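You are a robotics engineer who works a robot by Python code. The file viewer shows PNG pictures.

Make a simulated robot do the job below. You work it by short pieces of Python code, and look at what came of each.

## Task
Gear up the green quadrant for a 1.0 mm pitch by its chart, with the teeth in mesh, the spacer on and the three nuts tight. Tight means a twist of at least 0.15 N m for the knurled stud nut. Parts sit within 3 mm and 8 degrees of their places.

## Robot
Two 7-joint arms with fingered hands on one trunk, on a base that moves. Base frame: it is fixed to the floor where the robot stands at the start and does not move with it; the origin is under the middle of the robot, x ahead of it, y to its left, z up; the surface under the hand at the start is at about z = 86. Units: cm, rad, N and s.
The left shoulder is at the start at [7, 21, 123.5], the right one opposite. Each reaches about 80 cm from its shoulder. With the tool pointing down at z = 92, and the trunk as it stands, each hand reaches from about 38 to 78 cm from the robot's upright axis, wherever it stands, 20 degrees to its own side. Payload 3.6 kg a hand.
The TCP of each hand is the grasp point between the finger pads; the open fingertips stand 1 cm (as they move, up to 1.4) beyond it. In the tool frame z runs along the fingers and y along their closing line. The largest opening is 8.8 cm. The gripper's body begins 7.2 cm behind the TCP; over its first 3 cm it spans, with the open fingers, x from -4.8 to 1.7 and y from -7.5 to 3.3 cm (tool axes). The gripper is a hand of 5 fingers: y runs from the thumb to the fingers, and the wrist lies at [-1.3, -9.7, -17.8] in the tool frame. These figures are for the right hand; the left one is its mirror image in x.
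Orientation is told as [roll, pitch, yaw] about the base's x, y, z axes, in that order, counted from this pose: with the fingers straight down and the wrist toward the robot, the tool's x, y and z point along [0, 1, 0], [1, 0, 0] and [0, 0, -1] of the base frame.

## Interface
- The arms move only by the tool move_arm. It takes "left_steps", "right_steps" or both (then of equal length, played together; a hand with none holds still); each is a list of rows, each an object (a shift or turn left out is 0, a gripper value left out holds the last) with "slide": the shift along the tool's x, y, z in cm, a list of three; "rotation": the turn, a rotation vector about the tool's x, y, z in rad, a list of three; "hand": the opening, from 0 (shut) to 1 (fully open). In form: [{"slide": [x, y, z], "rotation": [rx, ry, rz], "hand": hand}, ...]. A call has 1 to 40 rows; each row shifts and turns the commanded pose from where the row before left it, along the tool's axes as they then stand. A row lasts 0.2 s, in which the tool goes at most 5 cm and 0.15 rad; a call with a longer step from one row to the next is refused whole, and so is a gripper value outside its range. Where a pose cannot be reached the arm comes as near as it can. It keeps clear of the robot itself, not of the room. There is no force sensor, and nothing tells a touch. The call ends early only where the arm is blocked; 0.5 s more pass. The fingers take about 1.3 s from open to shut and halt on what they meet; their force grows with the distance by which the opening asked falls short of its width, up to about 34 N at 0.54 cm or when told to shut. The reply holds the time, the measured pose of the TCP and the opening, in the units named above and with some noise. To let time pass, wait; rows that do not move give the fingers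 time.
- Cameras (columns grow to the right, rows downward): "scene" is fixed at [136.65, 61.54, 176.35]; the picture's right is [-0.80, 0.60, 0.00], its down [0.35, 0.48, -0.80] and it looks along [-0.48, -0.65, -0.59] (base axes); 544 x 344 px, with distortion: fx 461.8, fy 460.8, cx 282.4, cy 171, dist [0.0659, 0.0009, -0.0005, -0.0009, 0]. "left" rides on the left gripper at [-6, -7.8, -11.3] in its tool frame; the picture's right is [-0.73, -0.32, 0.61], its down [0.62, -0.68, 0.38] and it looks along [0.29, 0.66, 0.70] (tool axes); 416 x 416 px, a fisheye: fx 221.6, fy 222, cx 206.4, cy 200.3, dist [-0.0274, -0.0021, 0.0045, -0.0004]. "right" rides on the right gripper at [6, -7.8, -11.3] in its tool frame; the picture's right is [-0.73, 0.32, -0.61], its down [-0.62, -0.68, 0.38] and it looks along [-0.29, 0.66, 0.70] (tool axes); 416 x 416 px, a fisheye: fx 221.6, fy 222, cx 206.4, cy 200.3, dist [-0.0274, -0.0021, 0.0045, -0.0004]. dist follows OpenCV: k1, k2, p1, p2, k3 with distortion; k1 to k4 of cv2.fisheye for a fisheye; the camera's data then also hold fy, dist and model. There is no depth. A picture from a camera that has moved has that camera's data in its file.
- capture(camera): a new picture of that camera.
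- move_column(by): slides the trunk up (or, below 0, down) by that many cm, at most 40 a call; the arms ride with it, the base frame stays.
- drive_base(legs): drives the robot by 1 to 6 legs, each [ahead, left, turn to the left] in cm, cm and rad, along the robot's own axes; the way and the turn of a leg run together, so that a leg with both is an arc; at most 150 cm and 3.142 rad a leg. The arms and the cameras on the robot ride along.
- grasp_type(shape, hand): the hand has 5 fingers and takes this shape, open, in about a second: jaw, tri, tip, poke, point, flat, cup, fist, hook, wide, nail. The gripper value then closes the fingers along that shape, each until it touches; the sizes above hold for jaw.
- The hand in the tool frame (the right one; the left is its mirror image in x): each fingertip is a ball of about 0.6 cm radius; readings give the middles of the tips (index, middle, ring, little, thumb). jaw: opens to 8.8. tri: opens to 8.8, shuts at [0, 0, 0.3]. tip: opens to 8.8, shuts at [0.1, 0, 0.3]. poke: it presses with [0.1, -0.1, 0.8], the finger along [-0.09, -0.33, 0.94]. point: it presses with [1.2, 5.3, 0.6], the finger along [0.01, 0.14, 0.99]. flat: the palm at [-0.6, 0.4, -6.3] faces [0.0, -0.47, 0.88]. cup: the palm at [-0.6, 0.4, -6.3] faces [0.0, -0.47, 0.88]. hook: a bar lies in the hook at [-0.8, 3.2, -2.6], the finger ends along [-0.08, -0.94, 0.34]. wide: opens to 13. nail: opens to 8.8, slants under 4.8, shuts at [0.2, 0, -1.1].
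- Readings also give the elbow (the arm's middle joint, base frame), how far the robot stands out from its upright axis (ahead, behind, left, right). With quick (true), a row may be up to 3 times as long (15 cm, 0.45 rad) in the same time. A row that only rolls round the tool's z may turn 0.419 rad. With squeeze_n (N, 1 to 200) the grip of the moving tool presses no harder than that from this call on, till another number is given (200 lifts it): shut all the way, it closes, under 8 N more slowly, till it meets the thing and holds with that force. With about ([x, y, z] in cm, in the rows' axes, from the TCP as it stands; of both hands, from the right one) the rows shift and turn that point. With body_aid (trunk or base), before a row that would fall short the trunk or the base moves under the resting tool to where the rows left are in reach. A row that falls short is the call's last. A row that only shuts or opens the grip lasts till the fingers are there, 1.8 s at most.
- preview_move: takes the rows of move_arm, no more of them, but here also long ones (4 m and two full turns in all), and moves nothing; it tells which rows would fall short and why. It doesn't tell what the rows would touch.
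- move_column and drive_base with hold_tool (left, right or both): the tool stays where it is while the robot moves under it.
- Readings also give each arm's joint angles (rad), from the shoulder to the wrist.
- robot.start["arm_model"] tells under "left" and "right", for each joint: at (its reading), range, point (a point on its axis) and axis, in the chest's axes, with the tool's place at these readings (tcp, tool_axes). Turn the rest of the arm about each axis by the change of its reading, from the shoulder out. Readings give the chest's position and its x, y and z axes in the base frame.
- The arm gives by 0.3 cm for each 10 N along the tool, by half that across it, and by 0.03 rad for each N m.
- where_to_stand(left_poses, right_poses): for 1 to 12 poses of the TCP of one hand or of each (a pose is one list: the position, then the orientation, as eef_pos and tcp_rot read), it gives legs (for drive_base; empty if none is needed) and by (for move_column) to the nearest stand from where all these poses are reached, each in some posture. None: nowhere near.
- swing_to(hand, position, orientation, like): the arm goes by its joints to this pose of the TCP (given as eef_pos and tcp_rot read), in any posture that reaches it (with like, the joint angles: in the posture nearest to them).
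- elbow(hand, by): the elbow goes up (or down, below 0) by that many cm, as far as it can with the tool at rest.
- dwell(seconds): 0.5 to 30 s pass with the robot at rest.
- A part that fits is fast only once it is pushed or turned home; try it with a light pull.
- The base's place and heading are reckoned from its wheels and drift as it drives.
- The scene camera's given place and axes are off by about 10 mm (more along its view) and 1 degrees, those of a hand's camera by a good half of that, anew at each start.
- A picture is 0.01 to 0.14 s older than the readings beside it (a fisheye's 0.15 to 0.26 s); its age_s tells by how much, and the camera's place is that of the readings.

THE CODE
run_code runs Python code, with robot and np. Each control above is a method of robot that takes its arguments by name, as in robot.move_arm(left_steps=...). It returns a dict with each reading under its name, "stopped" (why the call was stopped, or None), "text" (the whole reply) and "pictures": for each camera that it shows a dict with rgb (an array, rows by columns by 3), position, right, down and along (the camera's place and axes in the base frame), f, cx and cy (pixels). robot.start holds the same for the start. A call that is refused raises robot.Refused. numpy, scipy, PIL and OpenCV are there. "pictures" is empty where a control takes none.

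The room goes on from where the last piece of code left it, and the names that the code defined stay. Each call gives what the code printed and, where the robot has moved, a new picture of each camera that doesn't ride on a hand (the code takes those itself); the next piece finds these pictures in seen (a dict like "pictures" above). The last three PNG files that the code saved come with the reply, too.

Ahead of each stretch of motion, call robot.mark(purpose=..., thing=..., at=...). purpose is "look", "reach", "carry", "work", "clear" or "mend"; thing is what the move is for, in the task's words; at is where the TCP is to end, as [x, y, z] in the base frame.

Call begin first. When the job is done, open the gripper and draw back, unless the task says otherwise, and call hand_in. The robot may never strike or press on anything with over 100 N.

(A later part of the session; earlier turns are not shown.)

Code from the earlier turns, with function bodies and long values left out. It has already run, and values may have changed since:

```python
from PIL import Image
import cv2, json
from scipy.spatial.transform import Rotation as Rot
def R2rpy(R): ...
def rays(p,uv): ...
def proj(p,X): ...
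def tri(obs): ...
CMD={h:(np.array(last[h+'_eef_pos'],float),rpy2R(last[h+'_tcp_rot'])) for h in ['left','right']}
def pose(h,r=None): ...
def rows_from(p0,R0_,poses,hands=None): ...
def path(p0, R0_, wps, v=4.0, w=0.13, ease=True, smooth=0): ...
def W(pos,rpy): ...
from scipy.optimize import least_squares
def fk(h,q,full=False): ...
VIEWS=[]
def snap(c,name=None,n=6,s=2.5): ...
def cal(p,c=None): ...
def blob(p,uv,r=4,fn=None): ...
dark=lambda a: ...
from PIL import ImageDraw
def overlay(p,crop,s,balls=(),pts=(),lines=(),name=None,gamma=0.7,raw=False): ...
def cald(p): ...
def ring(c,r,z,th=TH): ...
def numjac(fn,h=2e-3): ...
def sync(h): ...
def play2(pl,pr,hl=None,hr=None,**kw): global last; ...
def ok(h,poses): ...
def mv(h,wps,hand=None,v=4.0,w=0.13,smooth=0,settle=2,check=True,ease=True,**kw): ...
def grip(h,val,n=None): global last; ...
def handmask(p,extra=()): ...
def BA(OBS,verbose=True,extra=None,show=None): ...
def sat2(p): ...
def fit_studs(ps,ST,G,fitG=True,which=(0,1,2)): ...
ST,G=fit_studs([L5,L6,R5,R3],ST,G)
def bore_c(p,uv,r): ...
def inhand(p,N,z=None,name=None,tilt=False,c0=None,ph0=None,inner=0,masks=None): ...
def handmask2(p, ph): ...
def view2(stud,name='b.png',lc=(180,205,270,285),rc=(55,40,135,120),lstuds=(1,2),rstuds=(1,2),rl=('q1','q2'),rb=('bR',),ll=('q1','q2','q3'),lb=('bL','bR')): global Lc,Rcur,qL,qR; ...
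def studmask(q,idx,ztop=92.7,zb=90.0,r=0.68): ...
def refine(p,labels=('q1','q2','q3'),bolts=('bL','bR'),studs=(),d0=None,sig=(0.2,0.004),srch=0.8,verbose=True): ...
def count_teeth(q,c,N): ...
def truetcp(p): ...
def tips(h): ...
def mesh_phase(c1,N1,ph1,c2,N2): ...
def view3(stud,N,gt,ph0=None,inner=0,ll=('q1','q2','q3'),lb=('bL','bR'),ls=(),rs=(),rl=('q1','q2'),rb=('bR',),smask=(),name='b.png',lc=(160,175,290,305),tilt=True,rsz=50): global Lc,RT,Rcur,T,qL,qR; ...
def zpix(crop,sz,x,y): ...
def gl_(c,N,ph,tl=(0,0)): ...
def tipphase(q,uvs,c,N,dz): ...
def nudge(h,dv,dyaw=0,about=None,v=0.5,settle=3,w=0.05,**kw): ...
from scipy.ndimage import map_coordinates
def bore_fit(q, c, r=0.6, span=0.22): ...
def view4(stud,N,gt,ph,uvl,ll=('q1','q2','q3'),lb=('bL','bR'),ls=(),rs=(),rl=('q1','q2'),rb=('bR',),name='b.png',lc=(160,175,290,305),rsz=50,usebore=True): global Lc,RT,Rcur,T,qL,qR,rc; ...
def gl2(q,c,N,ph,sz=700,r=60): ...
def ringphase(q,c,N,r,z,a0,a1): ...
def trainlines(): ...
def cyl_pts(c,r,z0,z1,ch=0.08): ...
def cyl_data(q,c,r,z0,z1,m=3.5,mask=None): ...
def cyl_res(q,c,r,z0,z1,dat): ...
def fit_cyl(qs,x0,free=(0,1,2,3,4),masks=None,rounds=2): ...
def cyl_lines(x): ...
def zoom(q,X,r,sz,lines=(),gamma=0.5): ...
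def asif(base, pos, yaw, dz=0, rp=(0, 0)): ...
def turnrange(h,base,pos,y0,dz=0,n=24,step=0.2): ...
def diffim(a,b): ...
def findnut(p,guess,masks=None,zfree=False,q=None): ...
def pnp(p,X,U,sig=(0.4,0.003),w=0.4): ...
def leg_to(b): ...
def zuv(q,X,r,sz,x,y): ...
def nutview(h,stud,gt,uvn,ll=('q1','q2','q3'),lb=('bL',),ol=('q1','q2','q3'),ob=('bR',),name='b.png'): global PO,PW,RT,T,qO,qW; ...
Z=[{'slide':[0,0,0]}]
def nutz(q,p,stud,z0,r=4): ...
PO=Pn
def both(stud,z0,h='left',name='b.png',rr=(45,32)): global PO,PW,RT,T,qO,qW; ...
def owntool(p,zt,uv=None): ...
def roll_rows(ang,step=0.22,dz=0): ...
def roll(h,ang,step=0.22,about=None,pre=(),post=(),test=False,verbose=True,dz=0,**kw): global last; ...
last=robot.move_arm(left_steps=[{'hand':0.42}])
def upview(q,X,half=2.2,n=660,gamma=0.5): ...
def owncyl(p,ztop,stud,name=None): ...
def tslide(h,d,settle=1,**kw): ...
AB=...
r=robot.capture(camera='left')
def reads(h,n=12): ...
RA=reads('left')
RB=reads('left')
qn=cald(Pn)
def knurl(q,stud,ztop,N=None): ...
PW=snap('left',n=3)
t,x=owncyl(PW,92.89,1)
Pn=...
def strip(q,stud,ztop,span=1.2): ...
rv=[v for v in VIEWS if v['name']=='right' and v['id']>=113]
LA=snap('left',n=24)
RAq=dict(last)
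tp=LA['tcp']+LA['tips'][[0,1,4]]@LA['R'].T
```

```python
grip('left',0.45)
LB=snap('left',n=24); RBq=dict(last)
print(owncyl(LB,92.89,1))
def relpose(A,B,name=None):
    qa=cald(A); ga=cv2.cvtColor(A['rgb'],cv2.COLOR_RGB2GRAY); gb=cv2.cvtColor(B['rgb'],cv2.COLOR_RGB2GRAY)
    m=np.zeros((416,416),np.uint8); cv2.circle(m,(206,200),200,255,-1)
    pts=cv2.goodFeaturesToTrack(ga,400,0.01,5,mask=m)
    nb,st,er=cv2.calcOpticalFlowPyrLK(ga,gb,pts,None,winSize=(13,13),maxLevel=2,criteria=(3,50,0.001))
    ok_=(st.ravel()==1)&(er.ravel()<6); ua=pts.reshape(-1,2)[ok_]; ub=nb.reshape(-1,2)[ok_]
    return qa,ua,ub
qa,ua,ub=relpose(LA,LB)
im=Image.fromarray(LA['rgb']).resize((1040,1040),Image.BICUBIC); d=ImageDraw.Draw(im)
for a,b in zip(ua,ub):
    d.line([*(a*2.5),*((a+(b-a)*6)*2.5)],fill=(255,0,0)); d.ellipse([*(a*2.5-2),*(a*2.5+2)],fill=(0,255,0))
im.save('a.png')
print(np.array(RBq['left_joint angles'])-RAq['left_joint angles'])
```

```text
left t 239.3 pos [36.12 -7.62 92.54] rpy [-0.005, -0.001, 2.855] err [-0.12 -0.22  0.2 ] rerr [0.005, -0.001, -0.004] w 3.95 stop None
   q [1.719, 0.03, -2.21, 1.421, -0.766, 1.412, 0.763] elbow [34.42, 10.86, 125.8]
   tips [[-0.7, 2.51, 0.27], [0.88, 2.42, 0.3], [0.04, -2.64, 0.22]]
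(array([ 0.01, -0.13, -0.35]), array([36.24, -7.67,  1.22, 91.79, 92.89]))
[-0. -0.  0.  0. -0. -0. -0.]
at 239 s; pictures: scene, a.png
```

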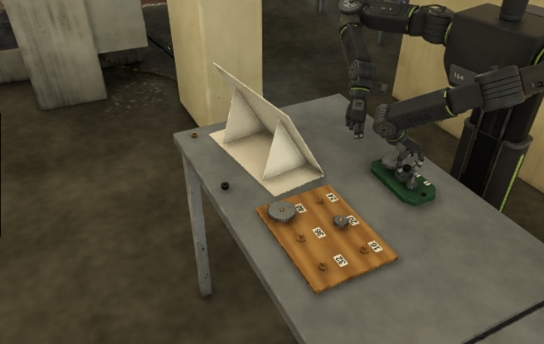

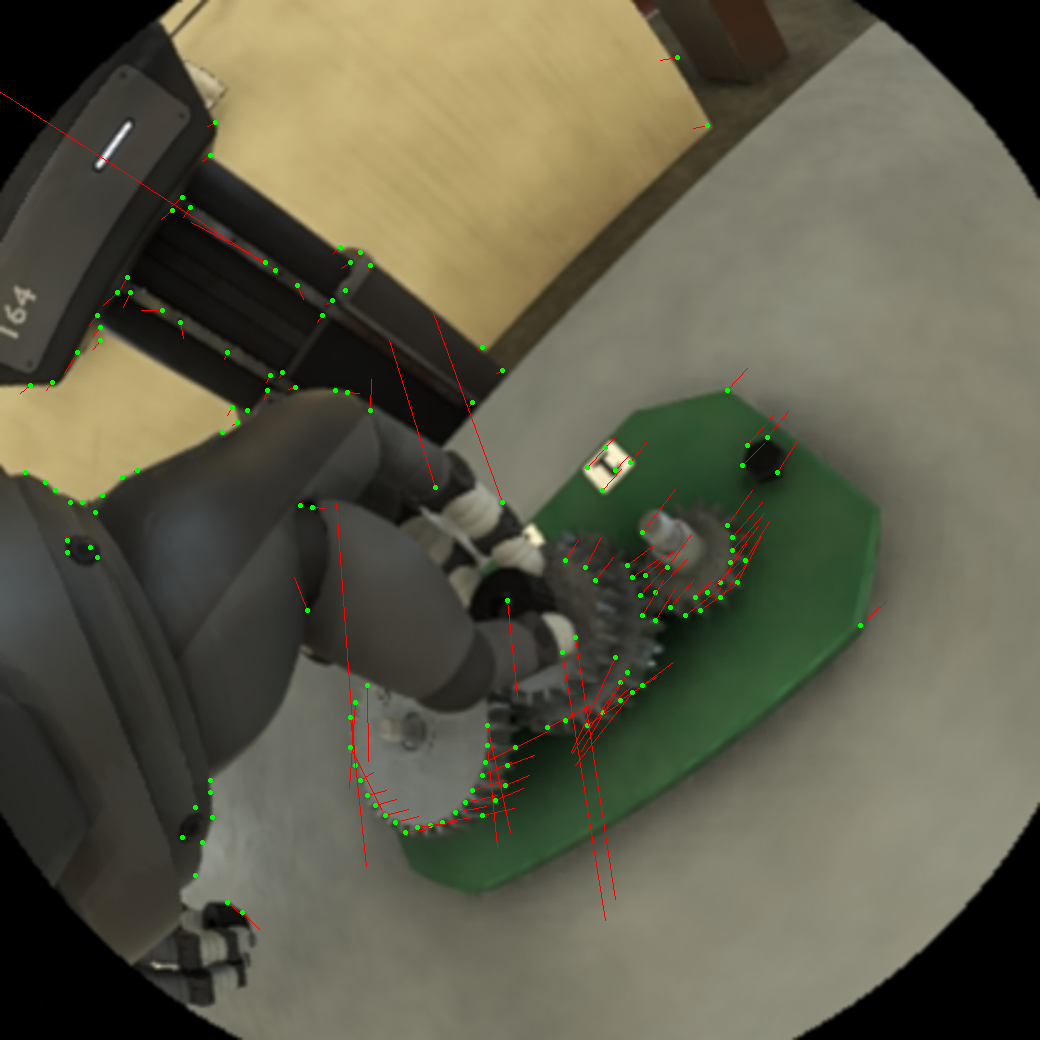

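```python
np.set_printoptions(precision=4,suppress=True)
def solve_rel(A,B,sel):
    qa=cal(A); X=[];U=[]
    for a,b,mode in sel:
        r=rays(qa,[a])[0]
        P=qa['position']+r*((mode[1]-qa['position'][2])/r[2] if mode[0]=='z' else (mode[1]-qa['position'][0])/r[0] if mode[0]=='x' else mode[1])
        X.append(P);U.append(b)
    X=np.array(X);U=np.array(U)
    def cam(d):
        dR=Rot.from_rotvec(A['R']@d[3:]*0.01).as_matrix(); q=dict(qa)
        q['position']=A['tcp']+A['R']@d[:3]+dR@(qa['position']-A['tcp'])
        for k in ('right','down','along'): q[k]=dR@qa[k]
        return q
    fn=lambda d:(proj(cam(d),X)-U).ravel()
    s=least_squares(fn,np.zeros(6),jac=numjac(fn),loss='cauchy',f_scale=0.15)
    res=fn(s.x).reshape(-1,2); good=np.linalg.norm(res,axis=1)<0.3
    J=numjac(fn)(s.x)[np.repeat(good,2)]; cov=np.linalg.inv(J.T@J)*res[good].var()
    print('tool shift',s.x[:3],'tool rot',s.x[3:]*0.01,'sd',np.sqrt(np.diag(cov))*[1,1,1,.01,.01,.01],good.sum(),len(good))
    return s.x
sel=[]
for a,b in zip(ua,ub):
    x,y=a*2.5
    if np.linalg.norm(b-a)>5: continue
    if x>660 and y<140: sel.append((a,b,('d',200)))
    elif x<520 and y<390 and x>100 and y>180: sel.append((a,b,('x',4)))
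    elif x<220 and y<390: sel.append((a,b,('x',8)))
    elif 570<x<650 and y<500 or x>850 or (x>700 and y<400): sel.append((a,b,('z',87.85)))
    elif x>730 and y<480: sel.append((a,b,('z',88.3)))
    elif x>640 and 520<y<630: sel.append((a,b,('z',89.7)))
    elif 340<x<510 and y>740: sel.append((a,b,('z',91.1)))
solve_rel(LA,LB,sel)
def jointpart(h,ra,rb):
    pa,Ra=fk(h,np.array(ra[h+'_joint angles'])); pb,Rb=fk(h,np.array(rb[h+'_joint angles']))
    print('joint part: shift',Ra.T@(pb-pa),'rot',Rot.from_matrix(Ra.T@Rb).as_rotvec())
    pa,Ra=pose(h,ra); pb,Rb=pose(h,rb); print('readings: shift',Ra.T@(pb-pa),'rot',Rot.from_matrix(Ra.T@Rb).as_rotvec())
jointpart('left',RAq,RBq)
print(RAq['chest position'],RBq['chest position'],RAq['chest axes'],RBq['chest axes'])
```

```text
tool shift [ 0.1863 -0.0037  0.0198] tool rot [0.0002 0.0015 0.0087] sd [0.0033 0.003  0.0057 0.0002 0.0004 0.0002] 41 81
joint part: shift [0.0867 0.01   0.0742] rot [0.0012 0.0021 0.0022]
readings: shift [ 0.3947  0.1037 -0.0123] rot [0.    0.001 0.003]
[-2.72, -8.89, 123.17] [-2.92, -9.09, 123.15] [[1.0, 0.0084, -0.0033], [-0.0084, 1.0, 0.0001], [0.0033, -0.0001, 1.0]] [[1.0, 0.0083, -0.0027], [-0.0083, 1.0, 0.0014], [0.0027, -0.0014, 1.0]]
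at 239 s; pictures: none, as the robot has not moved
```

```python
np.set_printoptions(precision=3,suppress=True)
print(G)
qL=refine(LB,labels=('q1','q2'),bolts=('bL',),studs=(0,2))
th=np.linspace(0,2*np.pi,60)
a=upview(qL,[*ST[0],91.4],1.8); b=upview(qL,[*ST[2],91.8],1.8); c=upview(qL,[*ST[1],92.3],1.8)
Pn=snap('right',n=24); Pn['d']=PO['d']; qn=cald(Pn)
e=upview(qn,[*ST[2],91.8],1.8)
Image.fromarray(np.vstack([np.hstack([a,b]),np.hstack([c,e])])).save('a.png')
for X in ([*ST[0],91.4],[*ST[2],91.8],[*ST[1],92.3]):
    v=qL['position']-X; print(np.degrees(np.arctan2(v[2],np.hypot(v[0],v[1]))))
v=qn['position']-[*ST[2],91.8]; print(np.degrees(np.arctan2(v[2],np.hypot(v[0],v[1]))))
```

```text
[ 0.574  0.44  91.508 92.478 89.09  90.089]
refine left ['q1', 'bL'] shift(world) [ 0.077  0.469 -1.393] [-18.7  56.9  22.3] res [[5.1, -0.1], [7.7, -1.3]]
56.86866198267999
37.7081337507327
45.94360587176803
36.82070298467174
at 239 s; pictures: a.png
```

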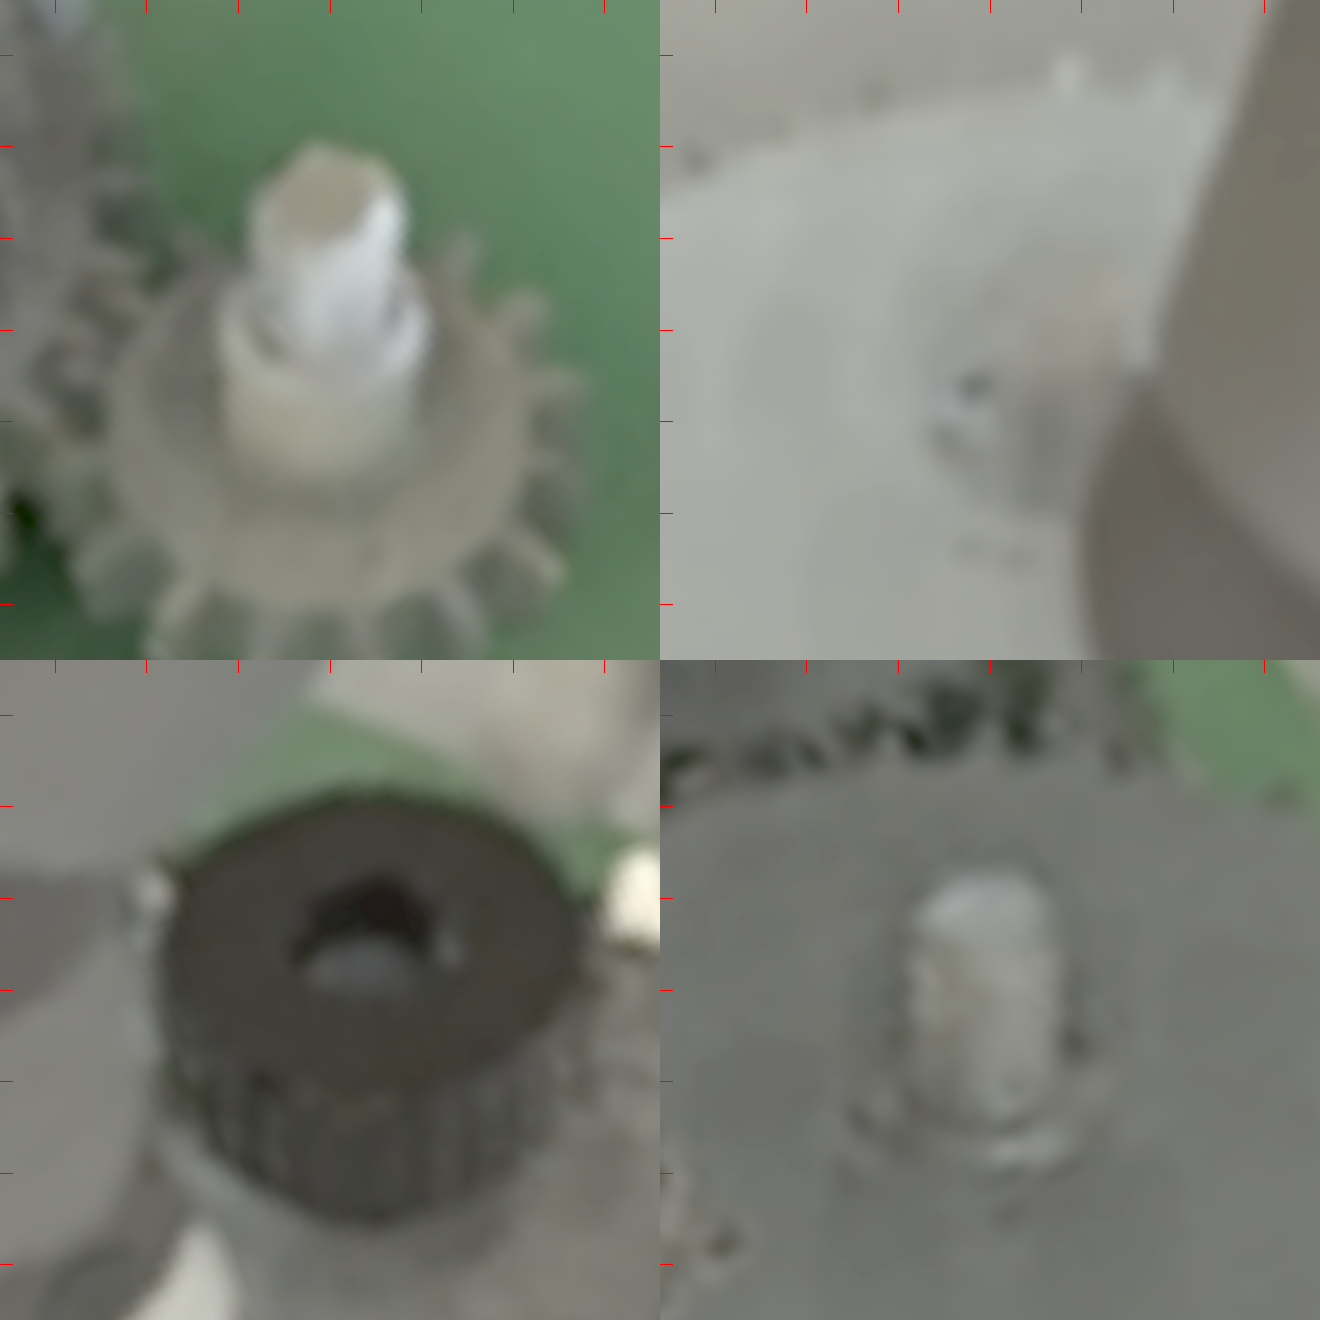

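```python
sync('left'); sync('right')
print([l for l in last['text'].split('\n') if 'allow' in l])
gtR=np.array([0.35,-0.05,-0.2])
def tcp_for(c,yaw,gt):
    R=W([0,0,0],[0,0,yaw])[1]; return (np.array(c,float)-R@gt,R)
hov=tcp_for([*ST[2],94.6],0.75,gtR)
base=rows_from(*CMD['right'],[hov],None)
for ang in (1.5,2,2.5,3,4,5,6,7,8,-0.5,-1,-2,-3,-4,-5,-6,-7):
    n=int(np.ceil(abs(ang)/0.4))
    print(ang,robot.preview_move(right_steps=base+[{'rotation':[0,0,ang/n]}]*n)['text'].split('\n')[0][:150])
```

```text
["left joints allow a turn about the tool's z of: [4.189, -1.92]"]
1.5 every row is in reach
2 every row is in reach
2.5 right hand would fall short: row 8 (row 8: the arm would meet the other arm; short by 0.1 cm and 0.087 rad; the last pose is in reach with the trunk m
3 right hand would fall short: row 8, 9 (row 8: the arm would meet the other arm; short by 0.1 cm and 0.209 rad; no clear posture reaches the last pose 
4 right hand would fall short: row 8, 9, 10, 11 (row 8: the arm would meet the other arm; short by 0.0 cm and 0.384 rad; the last pose is in reach with 
5 right hand would fall short: row 8, 9, 10, 11, 12, 13, 14 (row 8: the arm would meet the other arm; short by 0.1 cm and 0.262 rad; another posture of 
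6 right hand would fall short: row 8, 9, 10, 11, 12, 13, 14, 15 (row 8: the arm would meet the other arm; short by 0.0 cm and 0.384 rad; another posture
7 right hand would fall short: row 8, 9, 10, 11, 12, 13, 14, 15 (row 8: the arm would meet the other arm; short by 0.1 cm and 0.297 rad; another posture
8 right hand would fall short: row 8, 9, 10, 11, 12, 13, 14, 15 (row 8: the arm would meet the other arm; short by 0.0 cm and 0.384 rad; another posture
-0.5 every row is in reach
-1 right hand would fall short: row 4 (row 4: joint 3, 7 at its end (1 is at the shoulder); short by 0.1 cm and 0.314 rad; another posture of the arm rea
-2 right hand would fall short: row 3, 4, 5, 6 (row 3: joint 3, 7 at its end (1 is at the shoulder); short by 0.1 cm and 0.105 rad; the last pose is in r
-3 right hand would fall short: row 3, 4, 5, 6, 7, 8, 9 (row 3: joint 3, 7 at its end (1 is at the shoulder); short by 0.1 cm and 0.052 rad; no clear pos
-4 right hand would fall short: row 3, 4, 5, 6, 7, 8, 9, 10, 11 (row 3: joint 3, 7 at its end (1 is at the shoulder); short by 0.1 cm and 0.105 rad; anot
-5 right hand would fall short: row 3, 4, 5, 6, 7, 8, 9, 10, 11, 12 (row 3: joint 3, 7 at its end (1 is at the shoulder); short by 0.2 cm and 0.07 rad; a
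-6 right hand would fall short: row 3, 4, 5, 6, 7, 8, 9, 10, 11 (row 3: joint 3, 7 at its end (1 is at the shoulder); short by 0.1 cm and 0.105 rad; anot
-7 right hand would fall short: row 3, 4, 5, 6, 7, 8, 9, 10, 11 (row 3: joint 3, 7 at its end (1 is at the shoulder); short by 0.1 cm and 0.087 rad; anot
at 239 s; pictures: scene
```

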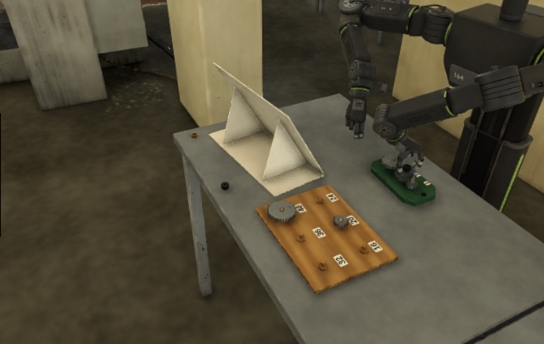

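```python
p0,R0=CMD['left']
obsL=W([36.4,7.6,94.6],[0,0,-0.75])
wl=[(p0+[0,0,2.6],R0),W([36.3,0,95.2],[0,0,-2.1]),obsL]
pl=path(p0,R0,wl,3.0,0.14,smooth=0.7); print(len(pl),ok('left',pl))
robot.mark(purpose='clear',thing='nut on stud 2',at=obsL[0].tolist())
mv('left',wl,v=3.0,w=0.14,smooth=0.7,settle=0)
base=rows_from(*CMD['right'],[hov],None)
for ang in (3,4,5,6,7,8,-0.5,-0.7):
    n=int(np.ceil(abs(ang)/0.3))
    print(ang,robot.preview_move(right_steps=base+[{'rotation':[0,0,ang/n]}]*n)['text'].split('\n')[0][:200])
```

```text
27 True
left t 245.2 pos [36.45  7.6  94.54] rpy [-0.005, 0.006, 2.106] err [ 0.05  0.   -0.06] rerr [-0.011, 0.002, 2.856] w 3.95 stop None
   q [2.0, 0.216, -2.475, 1.874, -1.114, 1.346, 0.192] elbow [32.08, 17.21, 133.68]
3 right hand would fall short: row 7, 8, 9, 10, 11 (row 7: the arm would meet the other arm; short by 0.0 cm and 0.105 rad; the last pose is in reach with the trunk moved by -10.0 cm; with body_aid the 
4 right hand would fall short: row 8, 9, 10, 11, 12, 13, 14, 15 (row 8: the arm would meet the other arm; short by 0.1 cm and 0.314 rad; another posture of the arm reaches the last pose; with body_aid t
5 right hand would fall short: row 7, 8, 9, 10, 11, 12, 13, 14, 15, 16, 17, 18 (row 7: the arm would meet the other arm; short by 0.0 cm and 0.087 rad; another posture of the arm reaches the last pose; 
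6 right hand would fall short: row 7, 8, 9, 10, 11, 12, 13, 14, 15, 16, 17, 18, 19, 20 (row 7: the arm would meet the other arm; short by 0.0 cm and 0.105 rad; another posture of the arm reaches the las
7 right hand would fall short: row 7, 8, 9, 10, 11, 12, 13, 14, 15, 16, 17, 18, 19, 20 (row 7: the arm would meet the other arm; short by 0.0 cm and 0.052 rad; another posture of the arm reaches the las
8 right hand would fall short: row 7, 8, 9, 10, 11, 12, 13, 14, 15, 16, 17, 18, 19, 20 (row 7: the arm would meet the other arm; short by 0.0 cm and 0.087 rad; the last pose is in reach with the trunk m
-0.5 every row is in reach
-0.7 every row is in reach
at 245 s; pictures: scene
```

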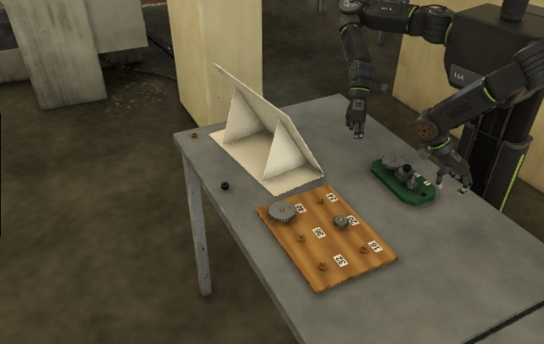

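```python
R0=np.array([[0,1,0],[1,0,0],[0,0,-1]],float)
print(R2rpy(hov[1]),hov[0])
sync('left'); sync('right'); print(R2rpy(CMD['left'][1]),R2rpy(CMD['right'][1]))
pL,RL_=CMD['left']
wl=[W(pL,[0,0,3.3]),W(pL,[0,0,4.4]),W(pL,[0,0,-0.75])]
pl=path(pL,W(pL,[0,0,2.106])[1],wl,3.0,0.14)
pr=path(*CMD['right'],[(CMD['right'][0]*0.6+hov[0]*0.4+[0,0,0.6],hov[1]),hov],1.5,0.13,smooth=1.0)
pr=[CMD['right']]*(len(pl)-len(pr))+pr
pl+= [pl[-1]]*2; pr+=[pr[-1]]*2
print(len(pl),len(pr),robot.preview_move(left_steps=rows_from(*CMD['left'],pl),right_steps=rows_from(*CMD['right'],pr))['text'].split('\n')[0])
```

```text
[0.   0.   0.75] [ 35.892 -13.797  94.4  ]
[-0.005  0.006  2.106] [0.003 0.002 0.752]
28 28 left hand would fall short: row 26 (row 26: joint 6, 7 at its end (1 is at the shoulder); short by 0.2 cm and 0.07 rad; another posture of the arm reaches the last pose; with body_aid the robot looks for a place from which the rows are in reach)
at 245 s; pictures: scene
```

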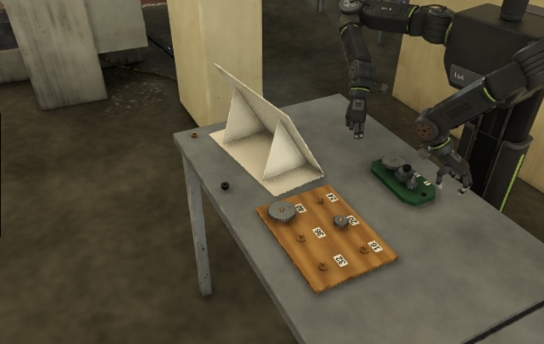

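```python
wl=[W(pL,[0,0,0.7]),W(pL,[0,0,-0.72])]
pl=path(pL,W(pL,[0,0,2.106])[1],wl,3.0,0.14)
pr=path(*CMD['right'],[(CMD['right'][0]*0.6+hov[0]*0.4+[0,0,0.6],hov[1]),hov],1.5,0.13,smooth=1.0)
pr=[CMD['right']]*(len(pl)-len(pr))+pr
pl+= [pl[-1]]*2; pr+=[pr[-1]]*2
RL1,RR1=rows_from(*CMD['left'],pl),rows_from(*CMD['right'],pr)
print(len(pl),len(pr),robot.preview_move(left_steps=RL1,right_steps=RR1)['text'].split('\n')[0])
rl=rows_from(*CMD['left'],wl); rr=rows_from(*CMD['right'],[CMD['right'],hov])
for ang in (3,5,6,7,7.6):
    n=int(np.ceil(abs(ang)/0.3))
    print(ang,robot.preview_move(left_steps=rl+Z*n,right_steps=rr+[{'rotation':[0,0,ang/n]}]*n)['text'].split('\n')[0][:200])
```

```text
24 24 every row is in reach
3 every row is in reach
5 every row is in reach
6 right hand would fall short: row 21, 22 (row 21: joint 3, 7 at its end (1 is at the shoulder); short by 0.1 cm and 0.105 rad; another posture of the arm reaches the last pose; with body_aid the robot 
7 right hand would fall short: row 22, 23, 24, 25, 26 (row 22: joint 3, 7 at its end (1 is at the shoulder); short by 0.1 cm and 0.227 rad; another posture of the arm reaches the last pose; with body_ai
7.6 right hand would fall short: row 22, 23, 24, 25, 26, 27, 28 (row 22: joint 3, 7 at its end (1 is at the shoulder); short by 0.2 cm and 0.244 rad; another posture of the arm reaches the last pose; with
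at 245 s; pictures: scene
```

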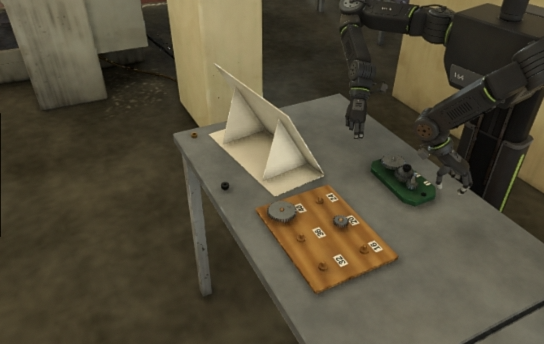

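```python
robot.mark(purpose='carry',thing='nut for stud 3',at=hov[0].tolist())
play2(pl,pr)
PW=snap('right','r.png',s=2); PO=snap('left','l.png',n=10,s=2)
qW=refine(PW,labels=('q1','q2','q3'),bolts=('bL',)); qO=refine(PO,labels=('q1','q2','q3'),bolts=('bL',))
tips('right')
```

```text
left t 250.9 pos [36.56  7.7  94.34] rpy [0.0, 0.005, -0.718] err [ 0.11  0.1  -0.2 ] rerr [0.003, 0.004, 0.002] w 3.95 stop None
   q [2.039, 0.993, -2.552, 2.354, -2.519, 0.539, -2.026] elbow [20.58, 36.97, 128.84]
right t 250.9 pos [ 35.79 -13.42  94.47] rpy [-0.001, -0.003, 0.749] err [-0.102  0.377  0.07 ] rerr [0.001, -0.003, -0.001] w 1.64 stop None
   q [1.459, 0.787, -1.876, 2.34, -2.491, 0.984, -2.044] elbow [27.4, -49.39, 119.31]
refine right ['q1', 'q2', 'q3', 'bL'] shift(world) [-0.085  0.02   0.117] [ 2.4 -1.6 -0.5] res [[0.0, 0.0], [-0.0, 0.0], [-0.0, -0.0], [0.3, -0.6]]
refine left ['q1', 'q2', 'q3', 'bL'] shift(world) [ 0.119  0.215 -0.026] [-1.8 -1.2 -2.3] res [[-0.0, 0.1], [-0.0, 0.1], [0.0, -0.2], [0.2, -1.0]]
   w 1.64 tips [[0.81, 1.54, 0.29], [-0.73, 1.02, 0.33], [0.04, -1.64, 0.25]]
at 251 s; pictures: scene, r.png, l.png
```

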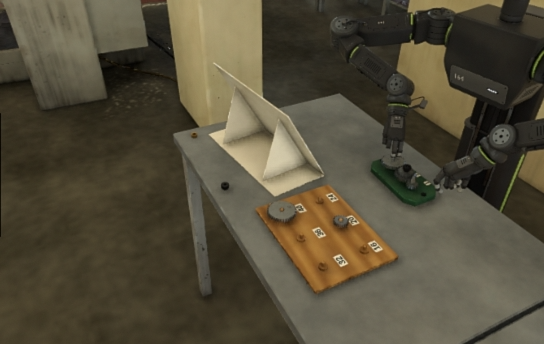

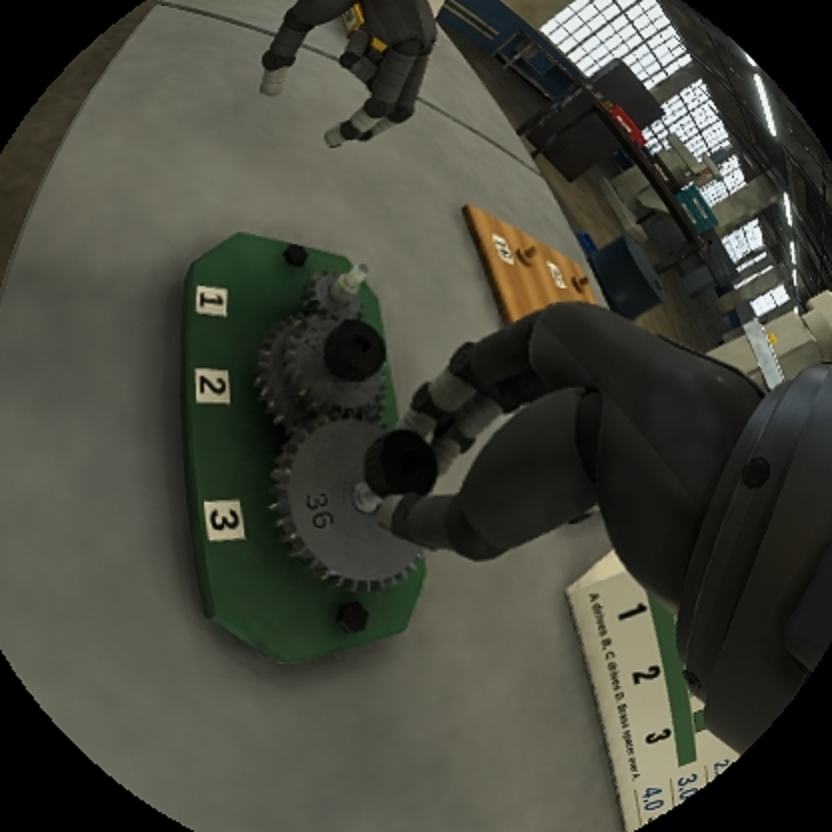

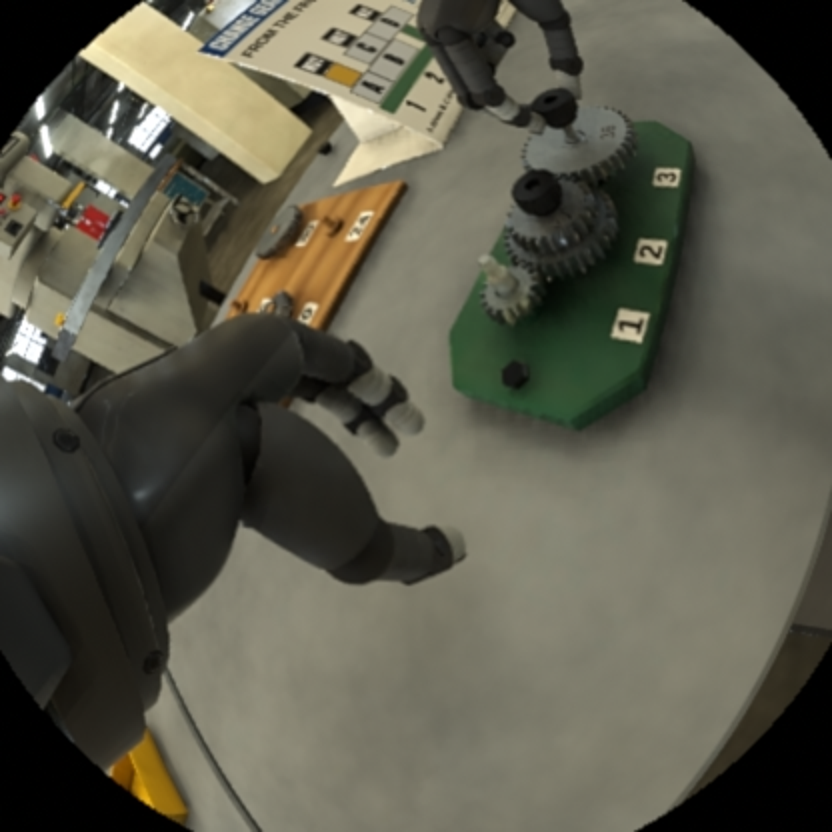

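```python
def hole(p,q,X,r):
    uv=blob(p,proj(q,X)[0],r,dark); return blob(p,uv,r,dark)
T,RT=truetcp(PW); g=T+RT@gtR
UVR=hole(PW,qW,g,6); uo=hole(PO,qO,g,4)
c,e=tri([(qW,UVR),(qO,uo)]); print('held',c,c[:2]-ST[2],e,'tool',RT.T@(c-T),'tcp',T)
n2=[*ST[1],92.88]
x2=fit_cyl([qW,qO],[*ST[1],1.2,91.8,92.88]); print('nut2',x2)
th=np.linspace(0,2*np.pi,50)
def nutlines(c): return [ring(c[:2],1.2,c[2],th),ring(c[:2],0.4,c[2],th),ring(c[:2],1.2,c[2]-1.0,th),ring(c[:2],0.85,c[2]-1.55,th)]
def studlines(i): return [ring(ST[i],0.33,92.45,th),ring(ST[i],0.58,91.22,th)]
ln=nutlines(c)+studlines(2)
Image.fromarray(np.vstack([np.hstack([zoom(qW,c-[0,0,1.2],40,660,ln),zoom(qO,c-[0,0,1.2],24,660,ln)]),np.hstack([zoom(qW,n2,30,660,nutlines(n2)),zoom(qO,n2,24,660,nutlines(n2))])])).save('b.png')
```

```text
held [ 35.543 -13.061  94.527] [-0.074  0.513] [array([ 0.1, -0. ]), array([0., 0.])] tool [0.355 0.082 0.08 ] tcp [ 35.724 -13.378  94.607]
nut2 [36.502 -7.6    1.254 91.65  92.907]
at 251 s; pictures: b.png
```

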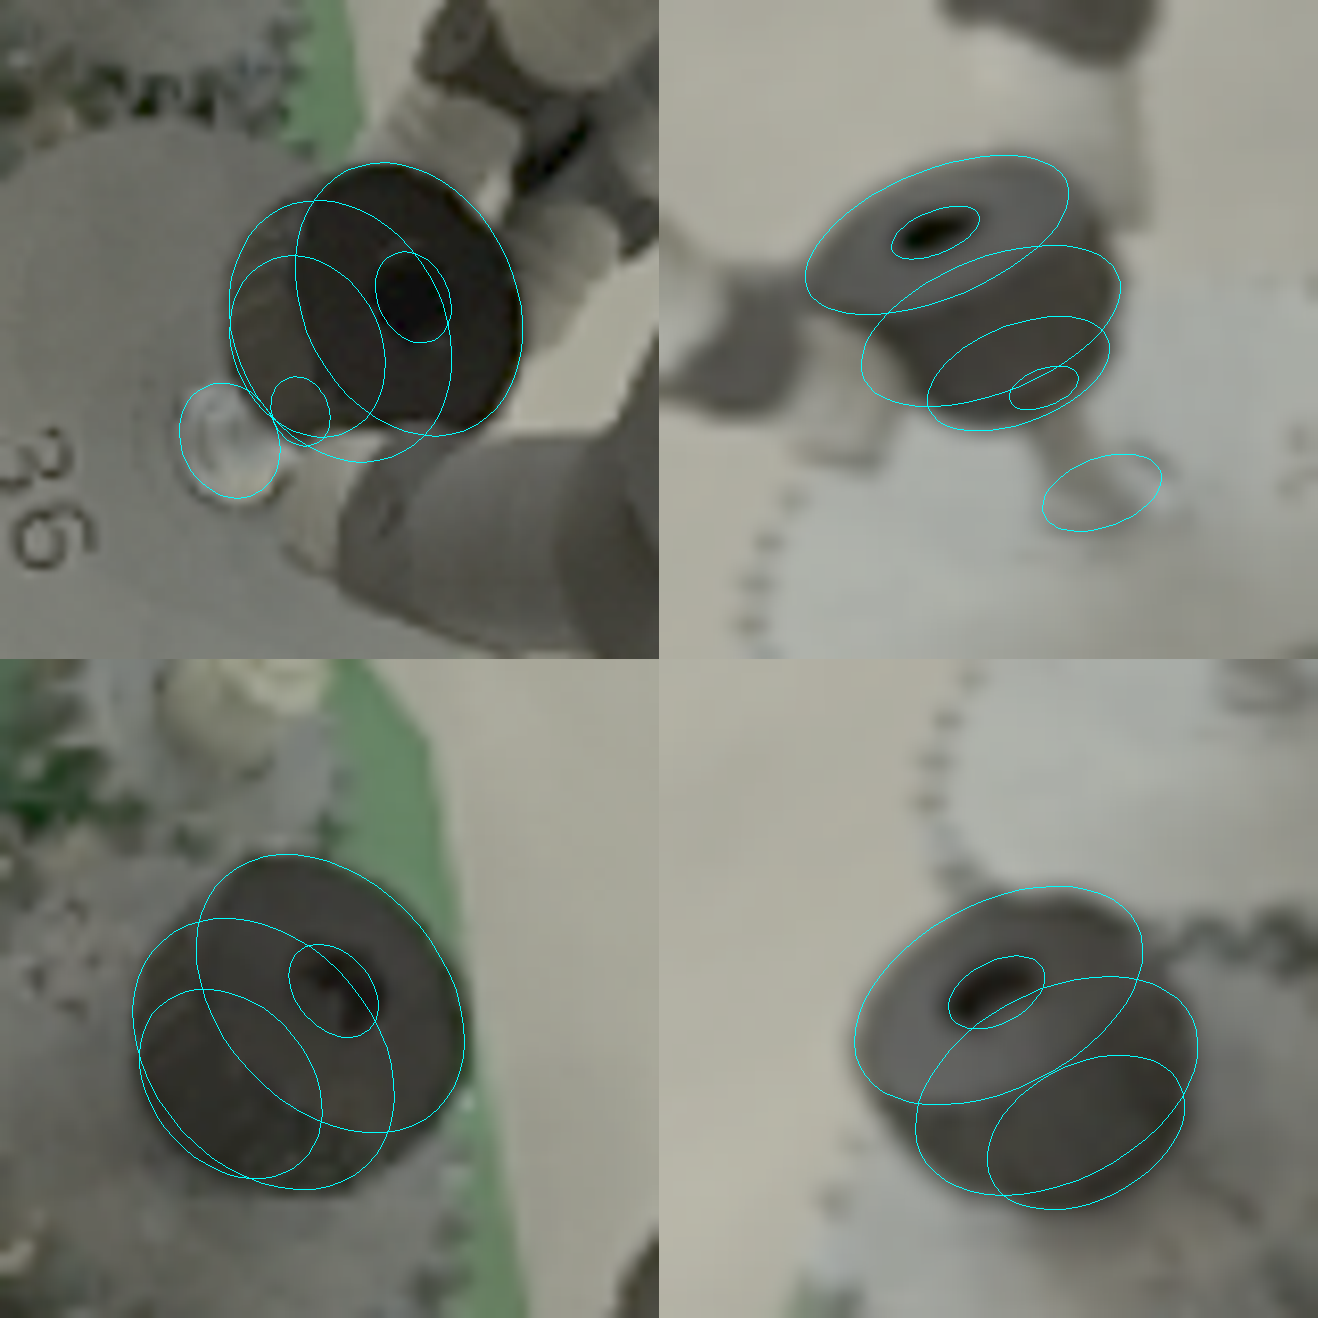

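```python
def heldview(h,stud,uvn,gt,name='b.png',rr=(40,24),lines=None):
    global T,RT,qW,qO,PW,PO
    o='right' if h=='left' else 'left'
    PW=snap(h); qW=refine(PW,labels=('q1','q2','q3'),bolts=('bL',),verbose=False); T,RT=truetcp(PW)
    Pn=snap(o,n=10); qO=refine(Pn,labels=('q1','q2','q3'),bolts=('bL',),d0=PO.get('d') if PO['name']==o else None,verbose=False); PO=Pn
    g=T+RT@gt; uw=hole(PW,qW,g,6); uo=hole(PO,qO,g,4)
    c,e=tri([(qW,uw),(qO,uo)]); print('top',c,'off',c[:2]-ST[stud],np.round(e,1).tolist(),'tool',RT.T@(c-T),'px',uw-uvn,'tcp',T,'yaw %.3f'%R2rpy(RT)[2]); tips(h)
    ln=(lines or nutlines)(c)+studlines(stud)
    Image.fromarray(np.hstack([zoom(qW,c-[0,0,1.2],rr[0],660,ln),zoom(qO,c-[0,0,1.2],rr[1],660,ln)])).save(name)
    return c
gtR=np.array([0.355,0.08,0.08])
nudge('right',[0.07,-0.5,-0.3],settle=3)
c=heldview('right',2,UVR,gtR)
```

```text
right t 252.2 pos [ 35.88 -14.2   94.01] rpy [-0.004, -0.004, 0.748] err [-0.082  0.097 -0.09 ] rerr [-0.0, -0.006, -0.002] w 1.64 stop None
   q [1.452, 0.808, -1.885, 2.339, -2.499, 0.967, -2.058] elbow [27.29, -49.75, 118.99]
top [ 35.641 -13.704  94.13 ] off [ 0.025 -0.129] [[0.2, -0.0], [0.1, 0.0]] tool [ 0.416  0.179 -0.062] px [-0.124  0.636] tcp [ 35.793 -14.131  94.068] yaw 0.747
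   w 1.64 tips [[0.81, 1.54, 0.29], [-0.73, 1.02, 0.33], [0.04, -1.64, 0.25]]
at 252 s; pictures: scene, b.png
```

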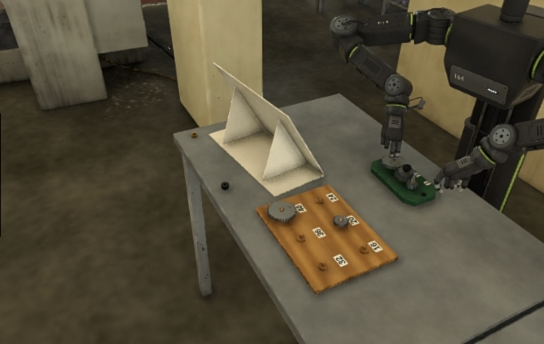

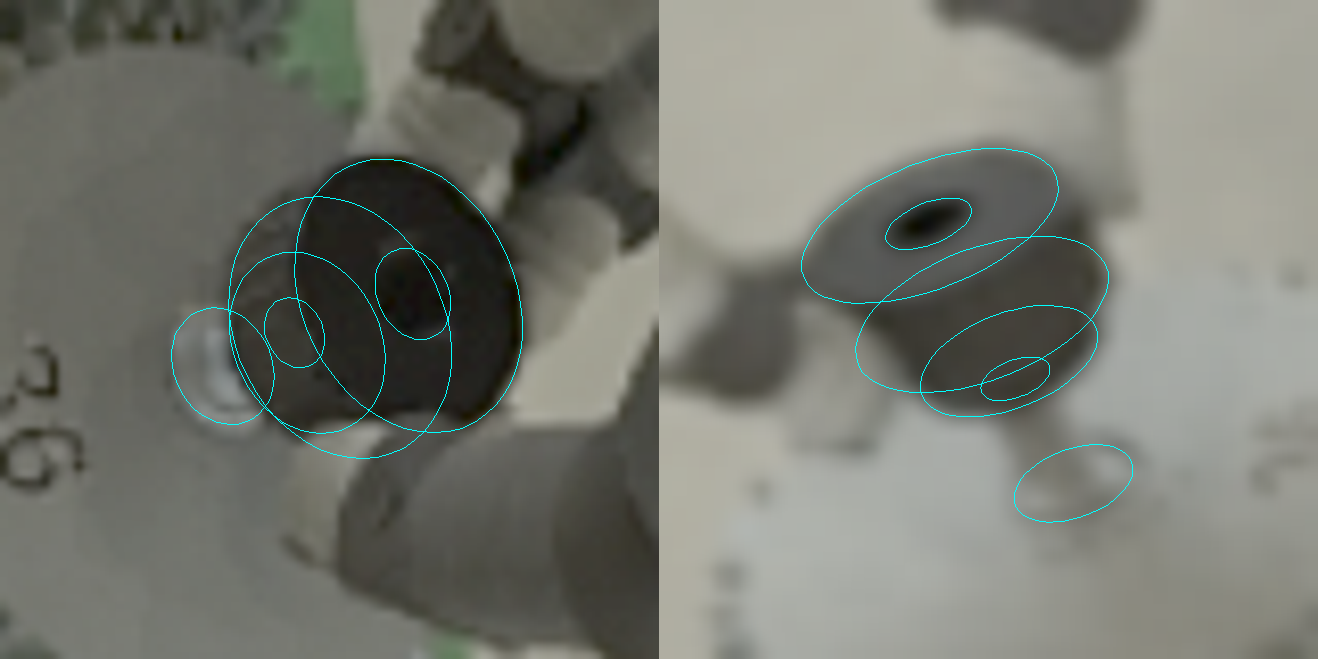

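```python
nudge('right',[-0.02,0.13,-0.4],v=0.25,settle=3)
c=heldview('right',2,UVR,gtR)
```

```text
right t 253.5 pos [ 35.89 -14.06  93.64] rpy [-0.003, -0.002, 0.752] err [-0.052  0.107 -0.06 ] rerr [-0.001, -0.004, 0.002] w 1.64 stop None
   q [1.443, 0.803, -1.887, 2.334, -2.51, 0.967, -2.054] elbow [27.16, -49.97, 119.08]
top [ 35.629 -13.608  93.755] off [ 0.012 -0.033] [[0.7, -0.2], [0.4, 0.2]] tool [ 0.488  0.139 -0.034] px [-1.056  1.068] tcp [ 35.86  -14.059  93.721] yaw 0.750
   w 1.64 tips [[0.81, 1.54, 0.29], [-0.73, 1.02, 0.33], [0.04, -1.64, 0.25]]
at 254 s; pictures: scene, b.png
```

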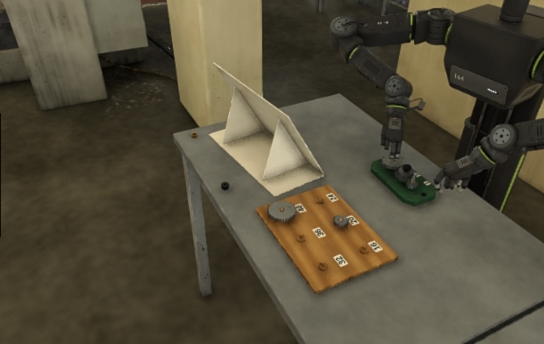

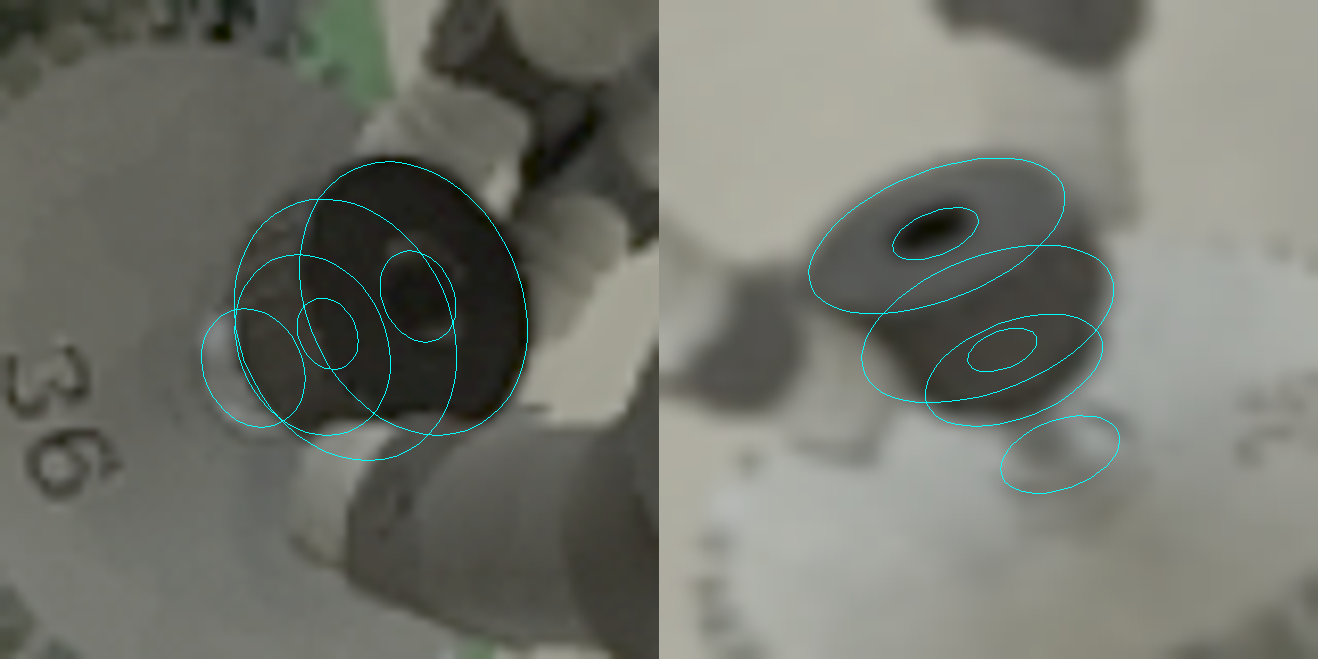

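```python
nudge('right',[0,0.02,-0.48],v=0.25,settle=3)
c=heldview('right',2,UVR,gtR)
ABR=[0.45,0.03,0]
for a in (5.0,5.3,5.6,6.0): print(a,roll('right',a,step=0.22,about=ABR,dz=0.12,test=True)[:120])
print([l for l in last['text'].split('\n') if 'allow' in l])
```

```text
right t 254.8 pos [ 36.01 -14.04  93.23] rpy [-0.003, -0.002, 0.752] err [0.068 0.107 0.01 ] rerr [-0.001, -0.004, 0.002] w 1.59 stop None
   q [1.431, 0.803, -1.89, 2.327, -2.525, 0.96, -2.053] elbow [27.15, -49.98, 118.81]
top [ 35.642 -13.625  93.299] off [ 0.025 -0.05 ] [[0.9, -0.2], [0.5, 0.2]] tool [ 0.498 -0.015 -0.076] px [-1.14   0.834] tcp [ 35.993 -13.979  93.224] yaw 0.750
   w 1.59 tips [[0.81, 1.54, 0.29], [-0.85, 0.98, 0.35], [-0.01, -1.49, 0.15]]
5.0 every row is in reach
5.3 every row is in reach
5.6 every row is in reach
6.0 right hand would fall short: row 27, 28, 29 (row 27: joint 3, 7 at its end (1 is at the shoulder); short by 0.1 cm and 0
["right joints allow a turn about the tool's z of: [0.524, -0.524]"]
at 255 s; pictures: scene, b.png
```

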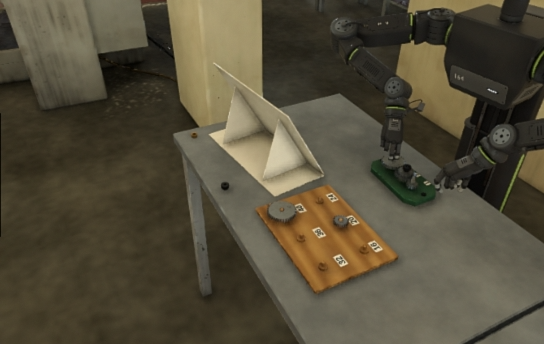

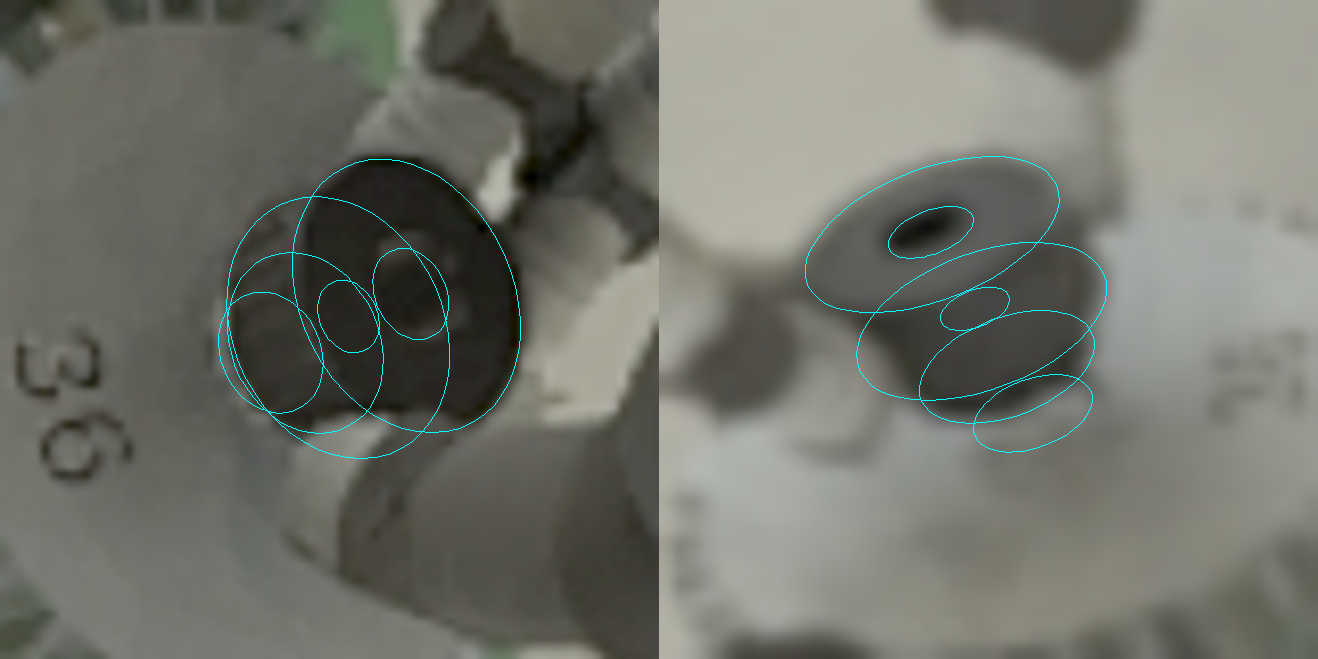

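```python
robot.mark(purpose='work',thing='nut on stud 3',at=[35.7,-13.7,92.6])
roll('right',5.3,step=0.22,about=ABR,dz=0.15,post=Z*1); tips('right')
Pn=snap('left',n=10); Pn['d']=PO['d']; qn=cald(Pn); print(nutz(qn,Pn,2,93.25))
PW=snap('right'); Image.fromarray(np.hstack([upview(qn,[*ST[2],92.5],3.5),upview(cal(PW),[*ST[2],92.5],3.5)])).save('a.png')
```

```text
right t 260.5 pos [ 36.17 -13.49  92.98] rpy [-0.006, 0.0, 1.726] err [ 0.064  0.264 -0.09 ] rerr [0.001, -0.006, -0.007] w 1.51 stop None
   q [1.948, 0.508, -2.463, 2.007, -0.672, 0.297, 1.99] elbow [30.7, -42.86, 131.07]
["right joints allow a turn about the tool's z of: [0.175, -5.76]"]
   w 1.51 tips [[0.81, 1.54, 0.29], [-0.85, 0.75, 0.32], [-0.09, -1.42, 0.16]]
(np.float64(93.74), np.float64(0.0))
at 261 s; pictures: scene, a.png
```

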